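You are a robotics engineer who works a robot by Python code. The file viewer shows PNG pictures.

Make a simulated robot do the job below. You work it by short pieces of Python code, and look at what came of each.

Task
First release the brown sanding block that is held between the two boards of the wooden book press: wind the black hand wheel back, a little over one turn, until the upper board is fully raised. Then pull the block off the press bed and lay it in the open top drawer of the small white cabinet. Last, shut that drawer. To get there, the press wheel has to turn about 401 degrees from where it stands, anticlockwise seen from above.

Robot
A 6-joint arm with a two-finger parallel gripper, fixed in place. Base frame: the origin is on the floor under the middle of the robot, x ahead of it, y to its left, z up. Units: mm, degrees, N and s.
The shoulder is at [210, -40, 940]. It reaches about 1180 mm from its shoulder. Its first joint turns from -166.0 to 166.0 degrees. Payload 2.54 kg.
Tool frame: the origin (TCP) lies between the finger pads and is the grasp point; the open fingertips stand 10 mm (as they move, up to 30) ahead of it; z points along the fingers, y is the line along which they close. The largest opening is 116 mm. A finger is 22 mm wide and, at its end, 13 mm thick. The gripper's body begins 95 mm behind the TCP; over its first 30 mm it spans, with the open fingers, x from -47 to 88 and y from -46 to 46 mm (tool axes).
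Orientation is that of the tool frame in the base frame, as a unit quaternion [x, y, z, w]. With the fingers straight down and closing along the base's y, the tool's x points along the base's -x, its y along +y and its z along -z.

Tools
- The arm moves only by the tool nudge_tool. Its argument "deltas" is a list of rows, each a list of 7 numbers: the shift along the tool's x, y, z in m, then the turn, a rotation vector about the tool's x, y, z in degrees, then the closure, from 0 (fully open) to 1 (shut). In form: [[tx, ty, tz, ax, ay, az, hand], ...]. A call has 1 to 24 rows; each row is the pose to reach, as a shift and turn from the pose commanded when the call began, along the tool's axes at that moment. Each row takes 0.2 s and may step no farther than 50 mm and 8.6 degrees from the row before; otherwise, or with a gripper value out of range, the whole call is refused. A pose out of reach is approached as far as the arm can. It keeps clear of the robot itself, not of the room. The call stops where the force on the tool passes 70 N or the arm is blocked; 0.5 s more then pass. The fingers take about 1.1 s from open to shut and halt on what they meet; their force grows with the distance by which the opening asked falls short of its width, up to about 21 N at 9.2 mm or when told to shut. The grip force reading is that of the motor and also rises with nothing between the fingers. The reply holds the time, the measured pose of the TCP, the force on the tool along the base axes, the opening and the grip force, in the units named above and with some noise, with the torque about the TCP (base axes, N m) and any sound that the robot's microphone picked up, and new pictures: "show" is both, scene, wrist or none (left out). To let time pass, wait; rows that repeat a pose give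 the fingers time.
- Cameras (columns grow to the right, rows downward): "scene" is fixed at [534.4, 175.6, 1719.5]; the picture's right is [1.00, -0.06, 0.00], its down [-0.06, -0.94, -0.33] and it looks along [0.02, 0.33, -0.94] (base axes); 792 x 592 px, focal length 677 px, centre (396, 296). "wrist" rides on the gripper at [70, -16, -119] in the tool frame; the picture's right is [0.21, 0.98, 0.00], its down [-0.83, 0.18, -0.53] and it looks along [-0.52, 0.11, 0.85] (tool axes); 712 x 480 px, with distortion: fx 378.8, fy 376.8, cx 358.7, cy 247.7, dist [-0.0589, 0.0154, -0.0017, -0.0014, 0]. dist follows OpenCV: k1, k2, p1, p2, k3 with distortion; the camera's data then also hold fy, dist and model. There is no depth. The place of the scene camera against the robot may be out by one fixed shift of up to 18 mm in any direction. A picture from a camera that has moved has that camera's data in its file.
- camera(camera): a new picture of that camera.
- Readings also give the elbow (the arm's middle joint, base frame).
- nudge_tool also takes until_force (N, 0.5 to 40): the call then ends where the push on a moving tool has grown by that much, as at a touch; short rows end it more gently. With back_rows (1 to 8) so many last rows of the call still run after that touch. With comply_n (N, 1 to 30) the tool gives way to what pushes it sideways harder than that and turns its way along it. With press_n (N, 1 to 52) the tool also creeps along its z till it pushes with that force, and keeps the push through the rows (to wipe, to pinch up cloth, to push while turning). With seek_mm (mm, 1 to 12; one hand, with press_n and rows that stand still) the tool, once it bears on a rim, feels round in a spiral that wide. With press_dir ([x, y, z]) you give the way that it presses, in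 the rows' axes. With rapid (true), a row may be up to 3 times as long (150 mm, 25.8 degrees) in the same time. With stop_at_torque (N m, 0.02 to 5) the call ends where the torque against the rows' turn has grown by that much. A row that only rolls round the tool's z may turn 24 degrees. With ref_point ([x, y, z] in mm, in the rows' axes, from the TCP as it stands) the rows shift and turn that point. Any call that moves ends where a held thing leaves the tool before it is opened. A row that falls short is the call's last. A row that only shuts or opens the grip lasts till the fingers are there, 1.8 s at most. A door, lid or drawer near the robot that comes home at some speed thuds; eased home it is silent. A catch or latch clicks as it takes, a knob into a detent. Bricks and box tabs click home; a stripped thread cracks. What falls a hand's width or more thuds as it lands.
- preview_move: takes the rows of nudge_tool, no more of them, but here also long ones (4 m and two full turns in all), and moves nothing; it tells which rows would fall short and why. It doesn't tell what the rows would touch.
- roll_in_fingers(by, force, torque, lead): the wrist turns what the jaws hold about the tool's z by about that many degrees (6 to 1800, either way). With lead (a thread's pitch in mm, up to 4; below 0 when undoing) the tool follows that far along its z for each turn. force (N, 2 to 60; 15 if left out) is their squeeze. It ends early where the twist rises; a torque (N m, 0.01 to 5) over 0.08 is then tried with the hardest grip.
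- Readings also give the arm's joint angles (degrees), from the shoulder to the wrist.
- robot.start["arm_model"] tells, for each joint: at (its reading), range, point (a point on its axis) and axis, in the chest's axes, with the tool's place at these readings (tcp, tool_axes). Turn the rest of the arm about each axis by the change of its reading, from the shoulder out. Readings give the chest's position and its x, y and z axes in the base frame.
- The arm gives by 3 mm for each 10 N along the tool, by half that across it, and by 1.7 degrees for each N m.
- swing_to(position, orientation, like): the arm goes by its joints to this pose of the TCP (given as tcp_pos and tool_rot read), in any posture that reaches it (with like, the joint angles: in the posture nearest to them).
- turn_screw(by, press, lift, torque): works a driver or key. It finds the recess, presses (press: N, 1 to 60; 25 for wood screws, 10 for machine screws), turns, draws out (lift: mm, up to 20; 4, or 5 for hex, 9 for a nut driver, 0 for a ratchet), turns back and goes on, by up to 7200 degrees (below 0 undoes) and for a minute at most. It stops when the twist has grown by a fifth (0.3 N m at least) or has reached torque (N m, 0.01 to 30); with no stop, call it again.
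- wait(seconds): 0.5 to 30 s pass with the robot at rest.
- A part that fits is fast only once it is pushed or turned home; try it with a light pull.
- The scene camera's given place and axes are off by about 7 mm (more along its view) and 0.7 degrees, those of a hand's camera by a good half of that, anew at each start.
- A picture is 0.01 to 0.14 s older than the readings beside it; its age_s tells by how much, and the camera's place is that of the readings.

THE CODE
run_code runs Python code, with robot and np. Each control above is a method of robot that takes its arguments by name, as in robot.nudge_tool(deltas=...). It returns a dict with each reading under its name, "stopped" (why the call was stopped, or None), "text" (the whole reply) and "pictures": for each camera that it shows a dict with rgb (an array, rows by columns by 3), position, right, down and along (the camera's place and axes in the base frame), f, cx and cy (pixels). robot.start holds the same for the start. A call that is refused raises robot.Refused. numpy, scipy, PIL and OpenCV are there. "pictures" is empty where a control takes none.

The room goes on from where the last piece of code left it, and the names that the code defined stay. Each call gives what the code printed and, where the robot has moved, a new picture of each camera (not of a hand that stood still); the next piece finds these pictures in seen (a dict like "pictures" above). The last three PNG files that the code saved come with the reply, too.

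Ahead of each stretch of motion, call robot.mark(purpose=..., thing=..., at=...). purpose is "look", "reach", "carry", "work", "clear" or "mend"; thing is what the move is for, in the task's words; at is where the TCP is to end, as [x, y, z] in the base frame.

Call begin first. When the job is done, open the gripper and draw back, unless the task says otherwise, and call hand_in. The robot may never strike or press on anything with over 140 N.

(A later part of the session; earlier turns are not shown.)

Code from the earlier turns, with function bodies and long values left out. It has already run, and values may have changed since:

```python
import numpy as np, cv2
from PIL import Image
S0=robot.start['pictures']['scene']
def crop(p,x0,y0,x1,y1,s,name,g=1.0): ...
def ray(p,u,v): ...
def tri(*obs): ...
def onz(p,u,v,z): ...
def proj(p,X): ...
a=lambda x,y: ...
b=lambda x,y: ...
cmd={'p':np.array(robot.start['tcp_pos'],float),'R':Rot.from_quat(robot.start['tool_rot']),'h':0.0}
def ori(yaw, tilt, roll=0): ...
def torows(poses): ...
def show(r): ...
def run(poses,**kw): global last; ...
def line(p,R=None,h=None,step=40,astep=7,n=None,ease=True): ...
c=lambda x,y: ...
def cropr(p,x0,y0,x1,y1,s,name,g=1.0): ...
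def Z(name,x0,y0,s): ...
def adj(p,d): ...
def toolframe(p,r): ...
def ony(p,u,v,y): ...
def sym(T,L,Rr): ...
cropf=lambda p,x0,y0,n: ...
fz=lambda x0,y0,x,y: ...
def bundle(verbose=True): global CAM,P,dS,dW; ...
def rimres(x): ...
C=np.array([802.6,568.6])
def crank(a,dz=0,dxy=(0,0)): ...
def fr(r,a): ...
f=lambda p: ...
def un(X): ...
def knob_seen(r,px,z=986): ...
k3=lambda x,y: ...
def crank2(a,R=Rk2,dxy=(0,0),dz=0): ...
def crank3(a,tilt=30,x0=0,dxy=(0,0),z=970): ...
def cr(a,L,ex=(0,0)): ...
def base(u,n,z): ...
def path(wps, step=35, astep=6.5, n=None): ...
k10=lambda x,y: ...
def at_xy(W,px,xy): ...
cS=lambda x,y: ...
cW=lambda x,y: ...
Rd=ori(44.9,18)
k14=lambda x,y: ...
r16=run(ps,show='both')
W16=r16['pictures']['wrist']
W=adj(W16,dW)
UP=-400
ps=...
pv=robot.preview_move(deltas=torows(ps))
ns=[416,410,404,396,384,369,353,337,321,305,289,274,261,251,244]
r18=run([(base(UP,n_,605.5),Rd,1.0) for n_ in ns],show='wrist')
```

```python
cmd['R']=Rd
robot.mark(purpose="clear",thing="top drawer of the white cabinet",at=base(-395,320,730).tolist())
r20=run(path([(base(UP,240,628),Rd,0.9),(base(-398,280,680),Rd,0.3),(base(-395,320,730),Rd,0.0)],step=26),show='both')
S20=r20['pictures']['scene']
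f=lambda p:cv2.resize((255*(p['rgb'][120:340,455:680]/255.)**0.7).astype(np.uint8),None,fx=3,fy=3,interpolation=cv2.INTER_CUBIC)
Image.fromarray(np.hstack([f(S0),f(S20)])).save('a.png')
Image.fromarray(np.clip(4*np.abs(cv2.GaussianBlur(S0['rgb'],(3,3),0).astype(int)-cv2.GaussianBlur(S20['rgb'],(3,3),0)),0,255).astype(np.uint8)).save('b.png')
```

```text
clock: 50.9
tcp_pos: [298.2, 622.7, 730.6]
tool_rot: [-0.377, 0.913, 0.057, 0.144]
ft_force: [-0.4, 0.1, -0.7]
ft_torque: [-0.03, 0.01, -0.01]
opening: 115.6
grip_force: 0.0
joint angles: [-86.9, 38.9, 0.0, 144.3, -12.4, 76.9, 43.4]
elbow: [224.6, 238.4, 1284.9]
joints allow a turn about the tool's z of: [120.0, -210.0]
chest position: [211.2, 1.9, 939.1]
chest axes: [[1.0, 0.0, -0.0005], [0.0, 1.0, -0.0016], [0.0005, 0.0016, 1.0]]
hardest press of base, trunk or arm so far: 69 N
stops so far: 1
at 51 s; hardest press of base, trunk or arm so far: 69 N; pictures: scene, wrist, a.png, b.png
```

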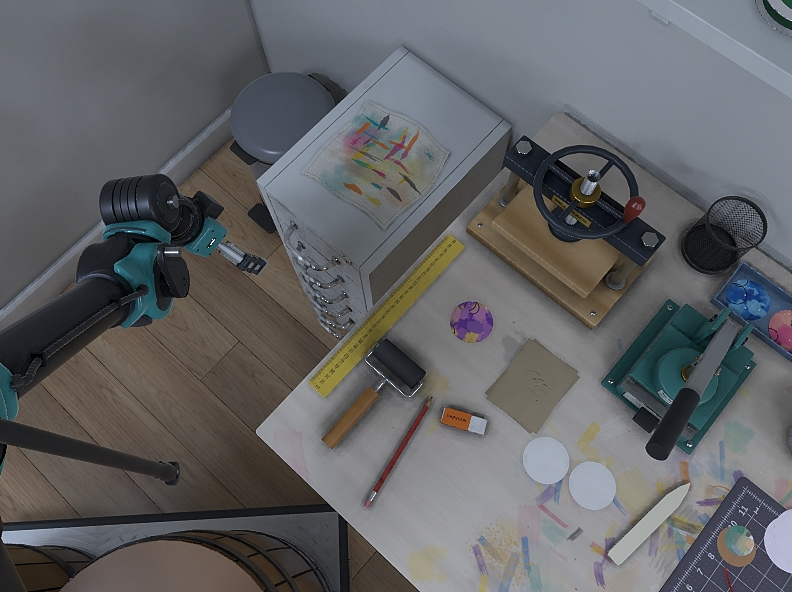

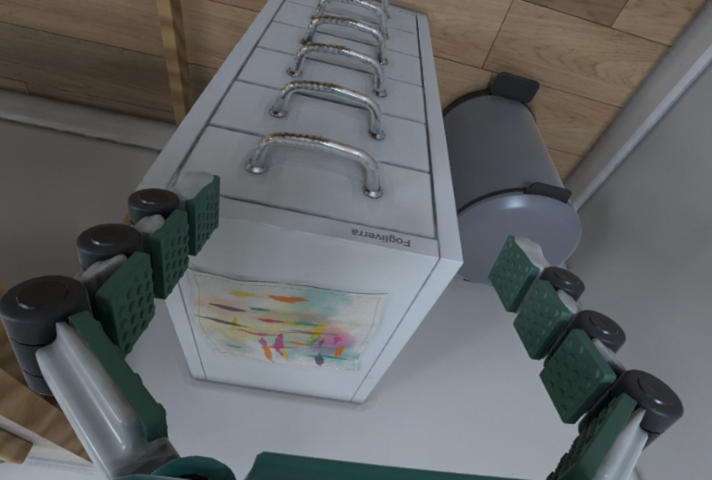

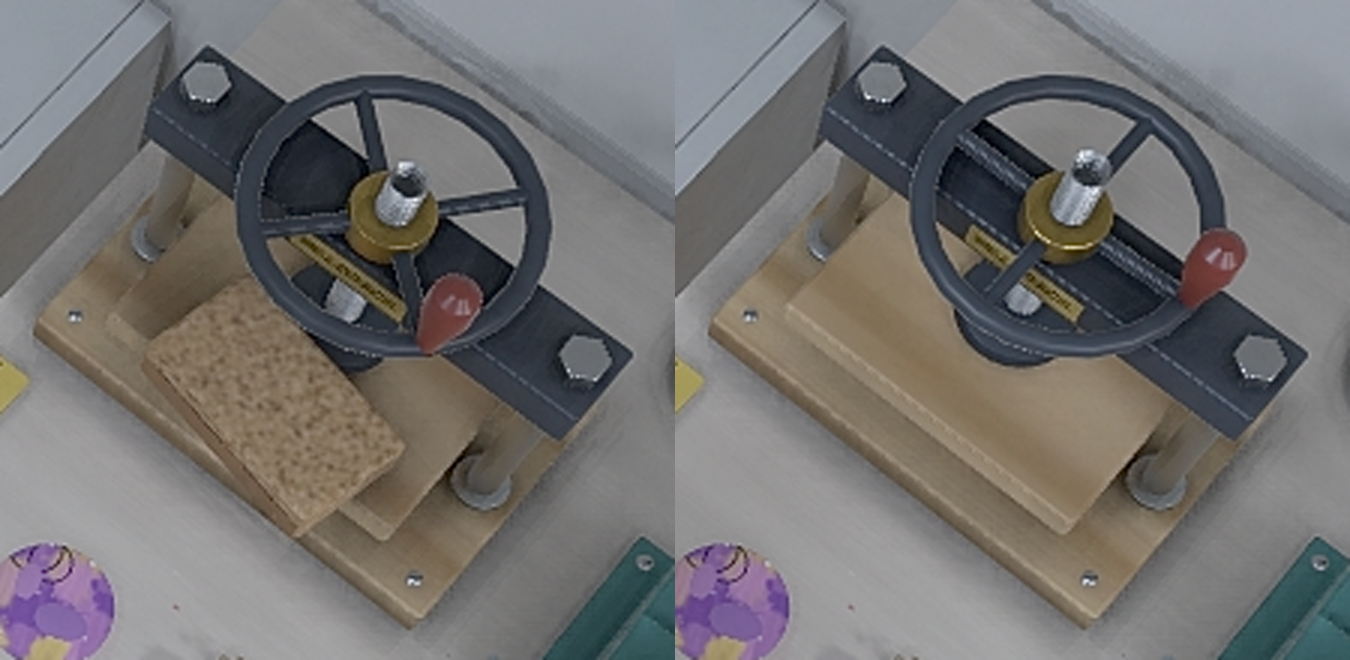

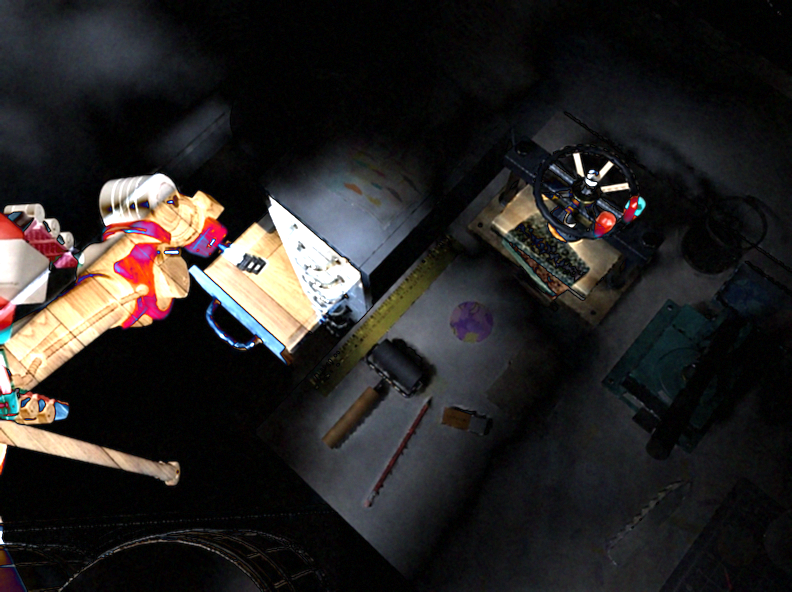

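```python
tp=cmd['p']+[0,0,28]
robot.mark(purpose="look",thing="gap between the two boards of the book press",at=tp.tolist())
ps=line(tp,ori(2,36),0.0,astep=7.5)
pv=robot.preview_move(deltas=torows(ps));print(pv['text'])
if 'every row' in pv['text']:
    r21=run(ps,show='both');W21=r21['pictures']['wrist']
    u_,v_=proj(adj(W21,dW),np.r_[C,800])[0].astype(int);print(u_,v_)
    cropr(W21,max(u_-110,0),v_-60,u_+110,min(v_+110,480),5,'a.png',0.8)
```

```text
every row is in reach
clock: 52.9
tcp_pos: [298.1, 621.9, 758.0]
tool_rot: [-0.015, 0.95, 0.005, 0.311]
ft_force: [-0.6, -0.4, 0.9]
ft_torque: [-0.01, 0.0, 0.03]
opening: 115.6
grip_force: 0.0
joint angles: [-95.0, 43.6, 0.0, 140.3, -36.2, 91.8, 92.6]
elbow: [184.2, 268.4, 1258.5]
joints allow a turn about the tool's z of: [80.0, -260.0]
chest position: [211.2, 2.1, 939.1]
chest axes: [[1.0, 0.0, -0.0004], [0.0, 1.0, -0.0018], [0.0004, 0.0018, 1.0]]
hardest press of base, trunk or arm so far: 69 N
stops so far: 1
255 376
at 53 s; hardest press of base, trunk or arm so far: 69 N; pictures: scene, wrist, a.png
```

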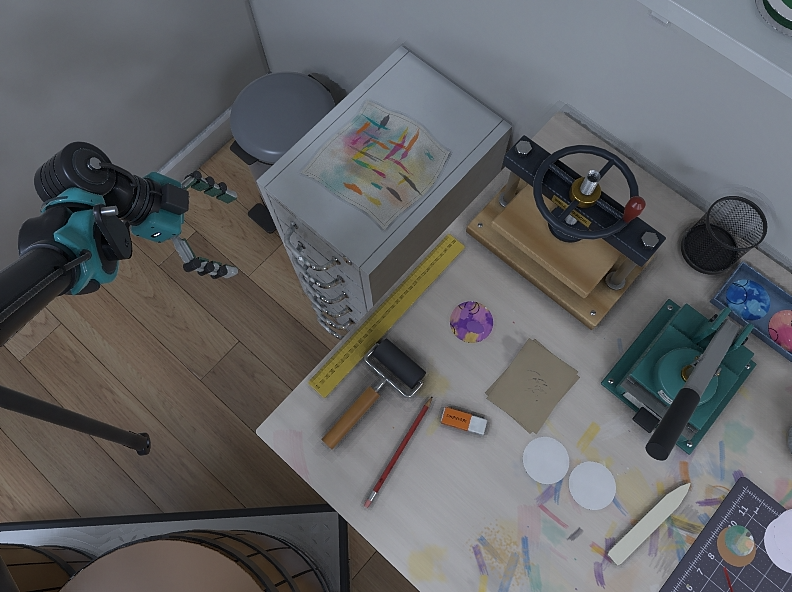

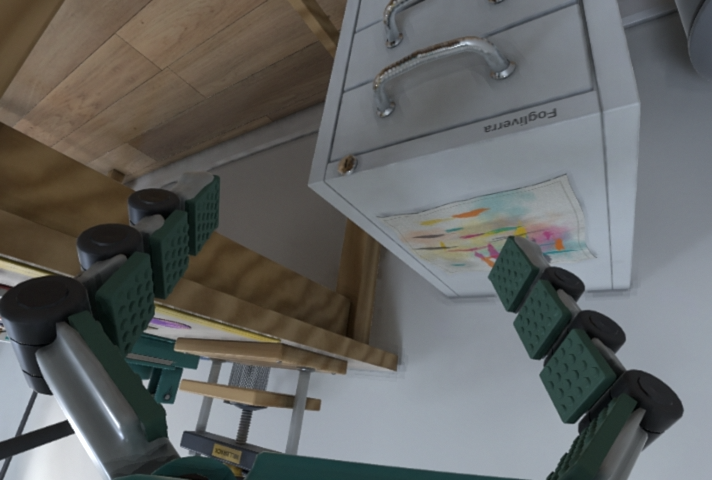

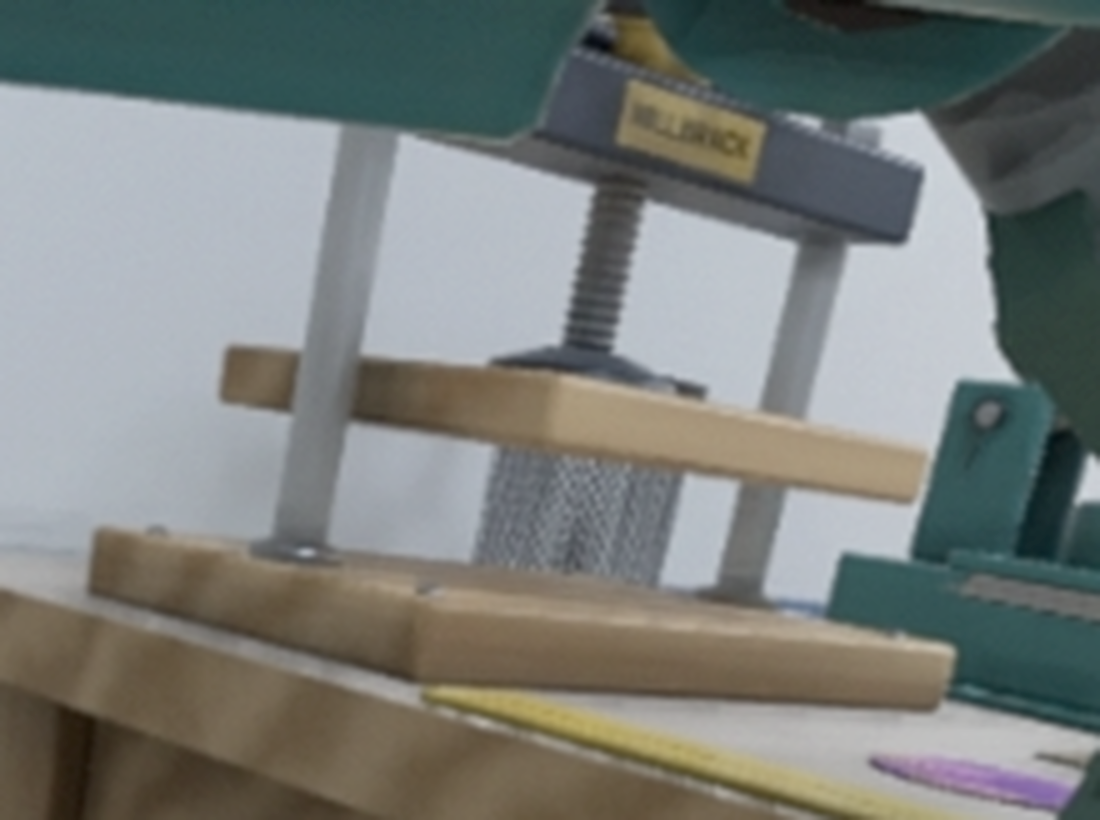

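Request:
hand_in()

```text
Handed in.
```

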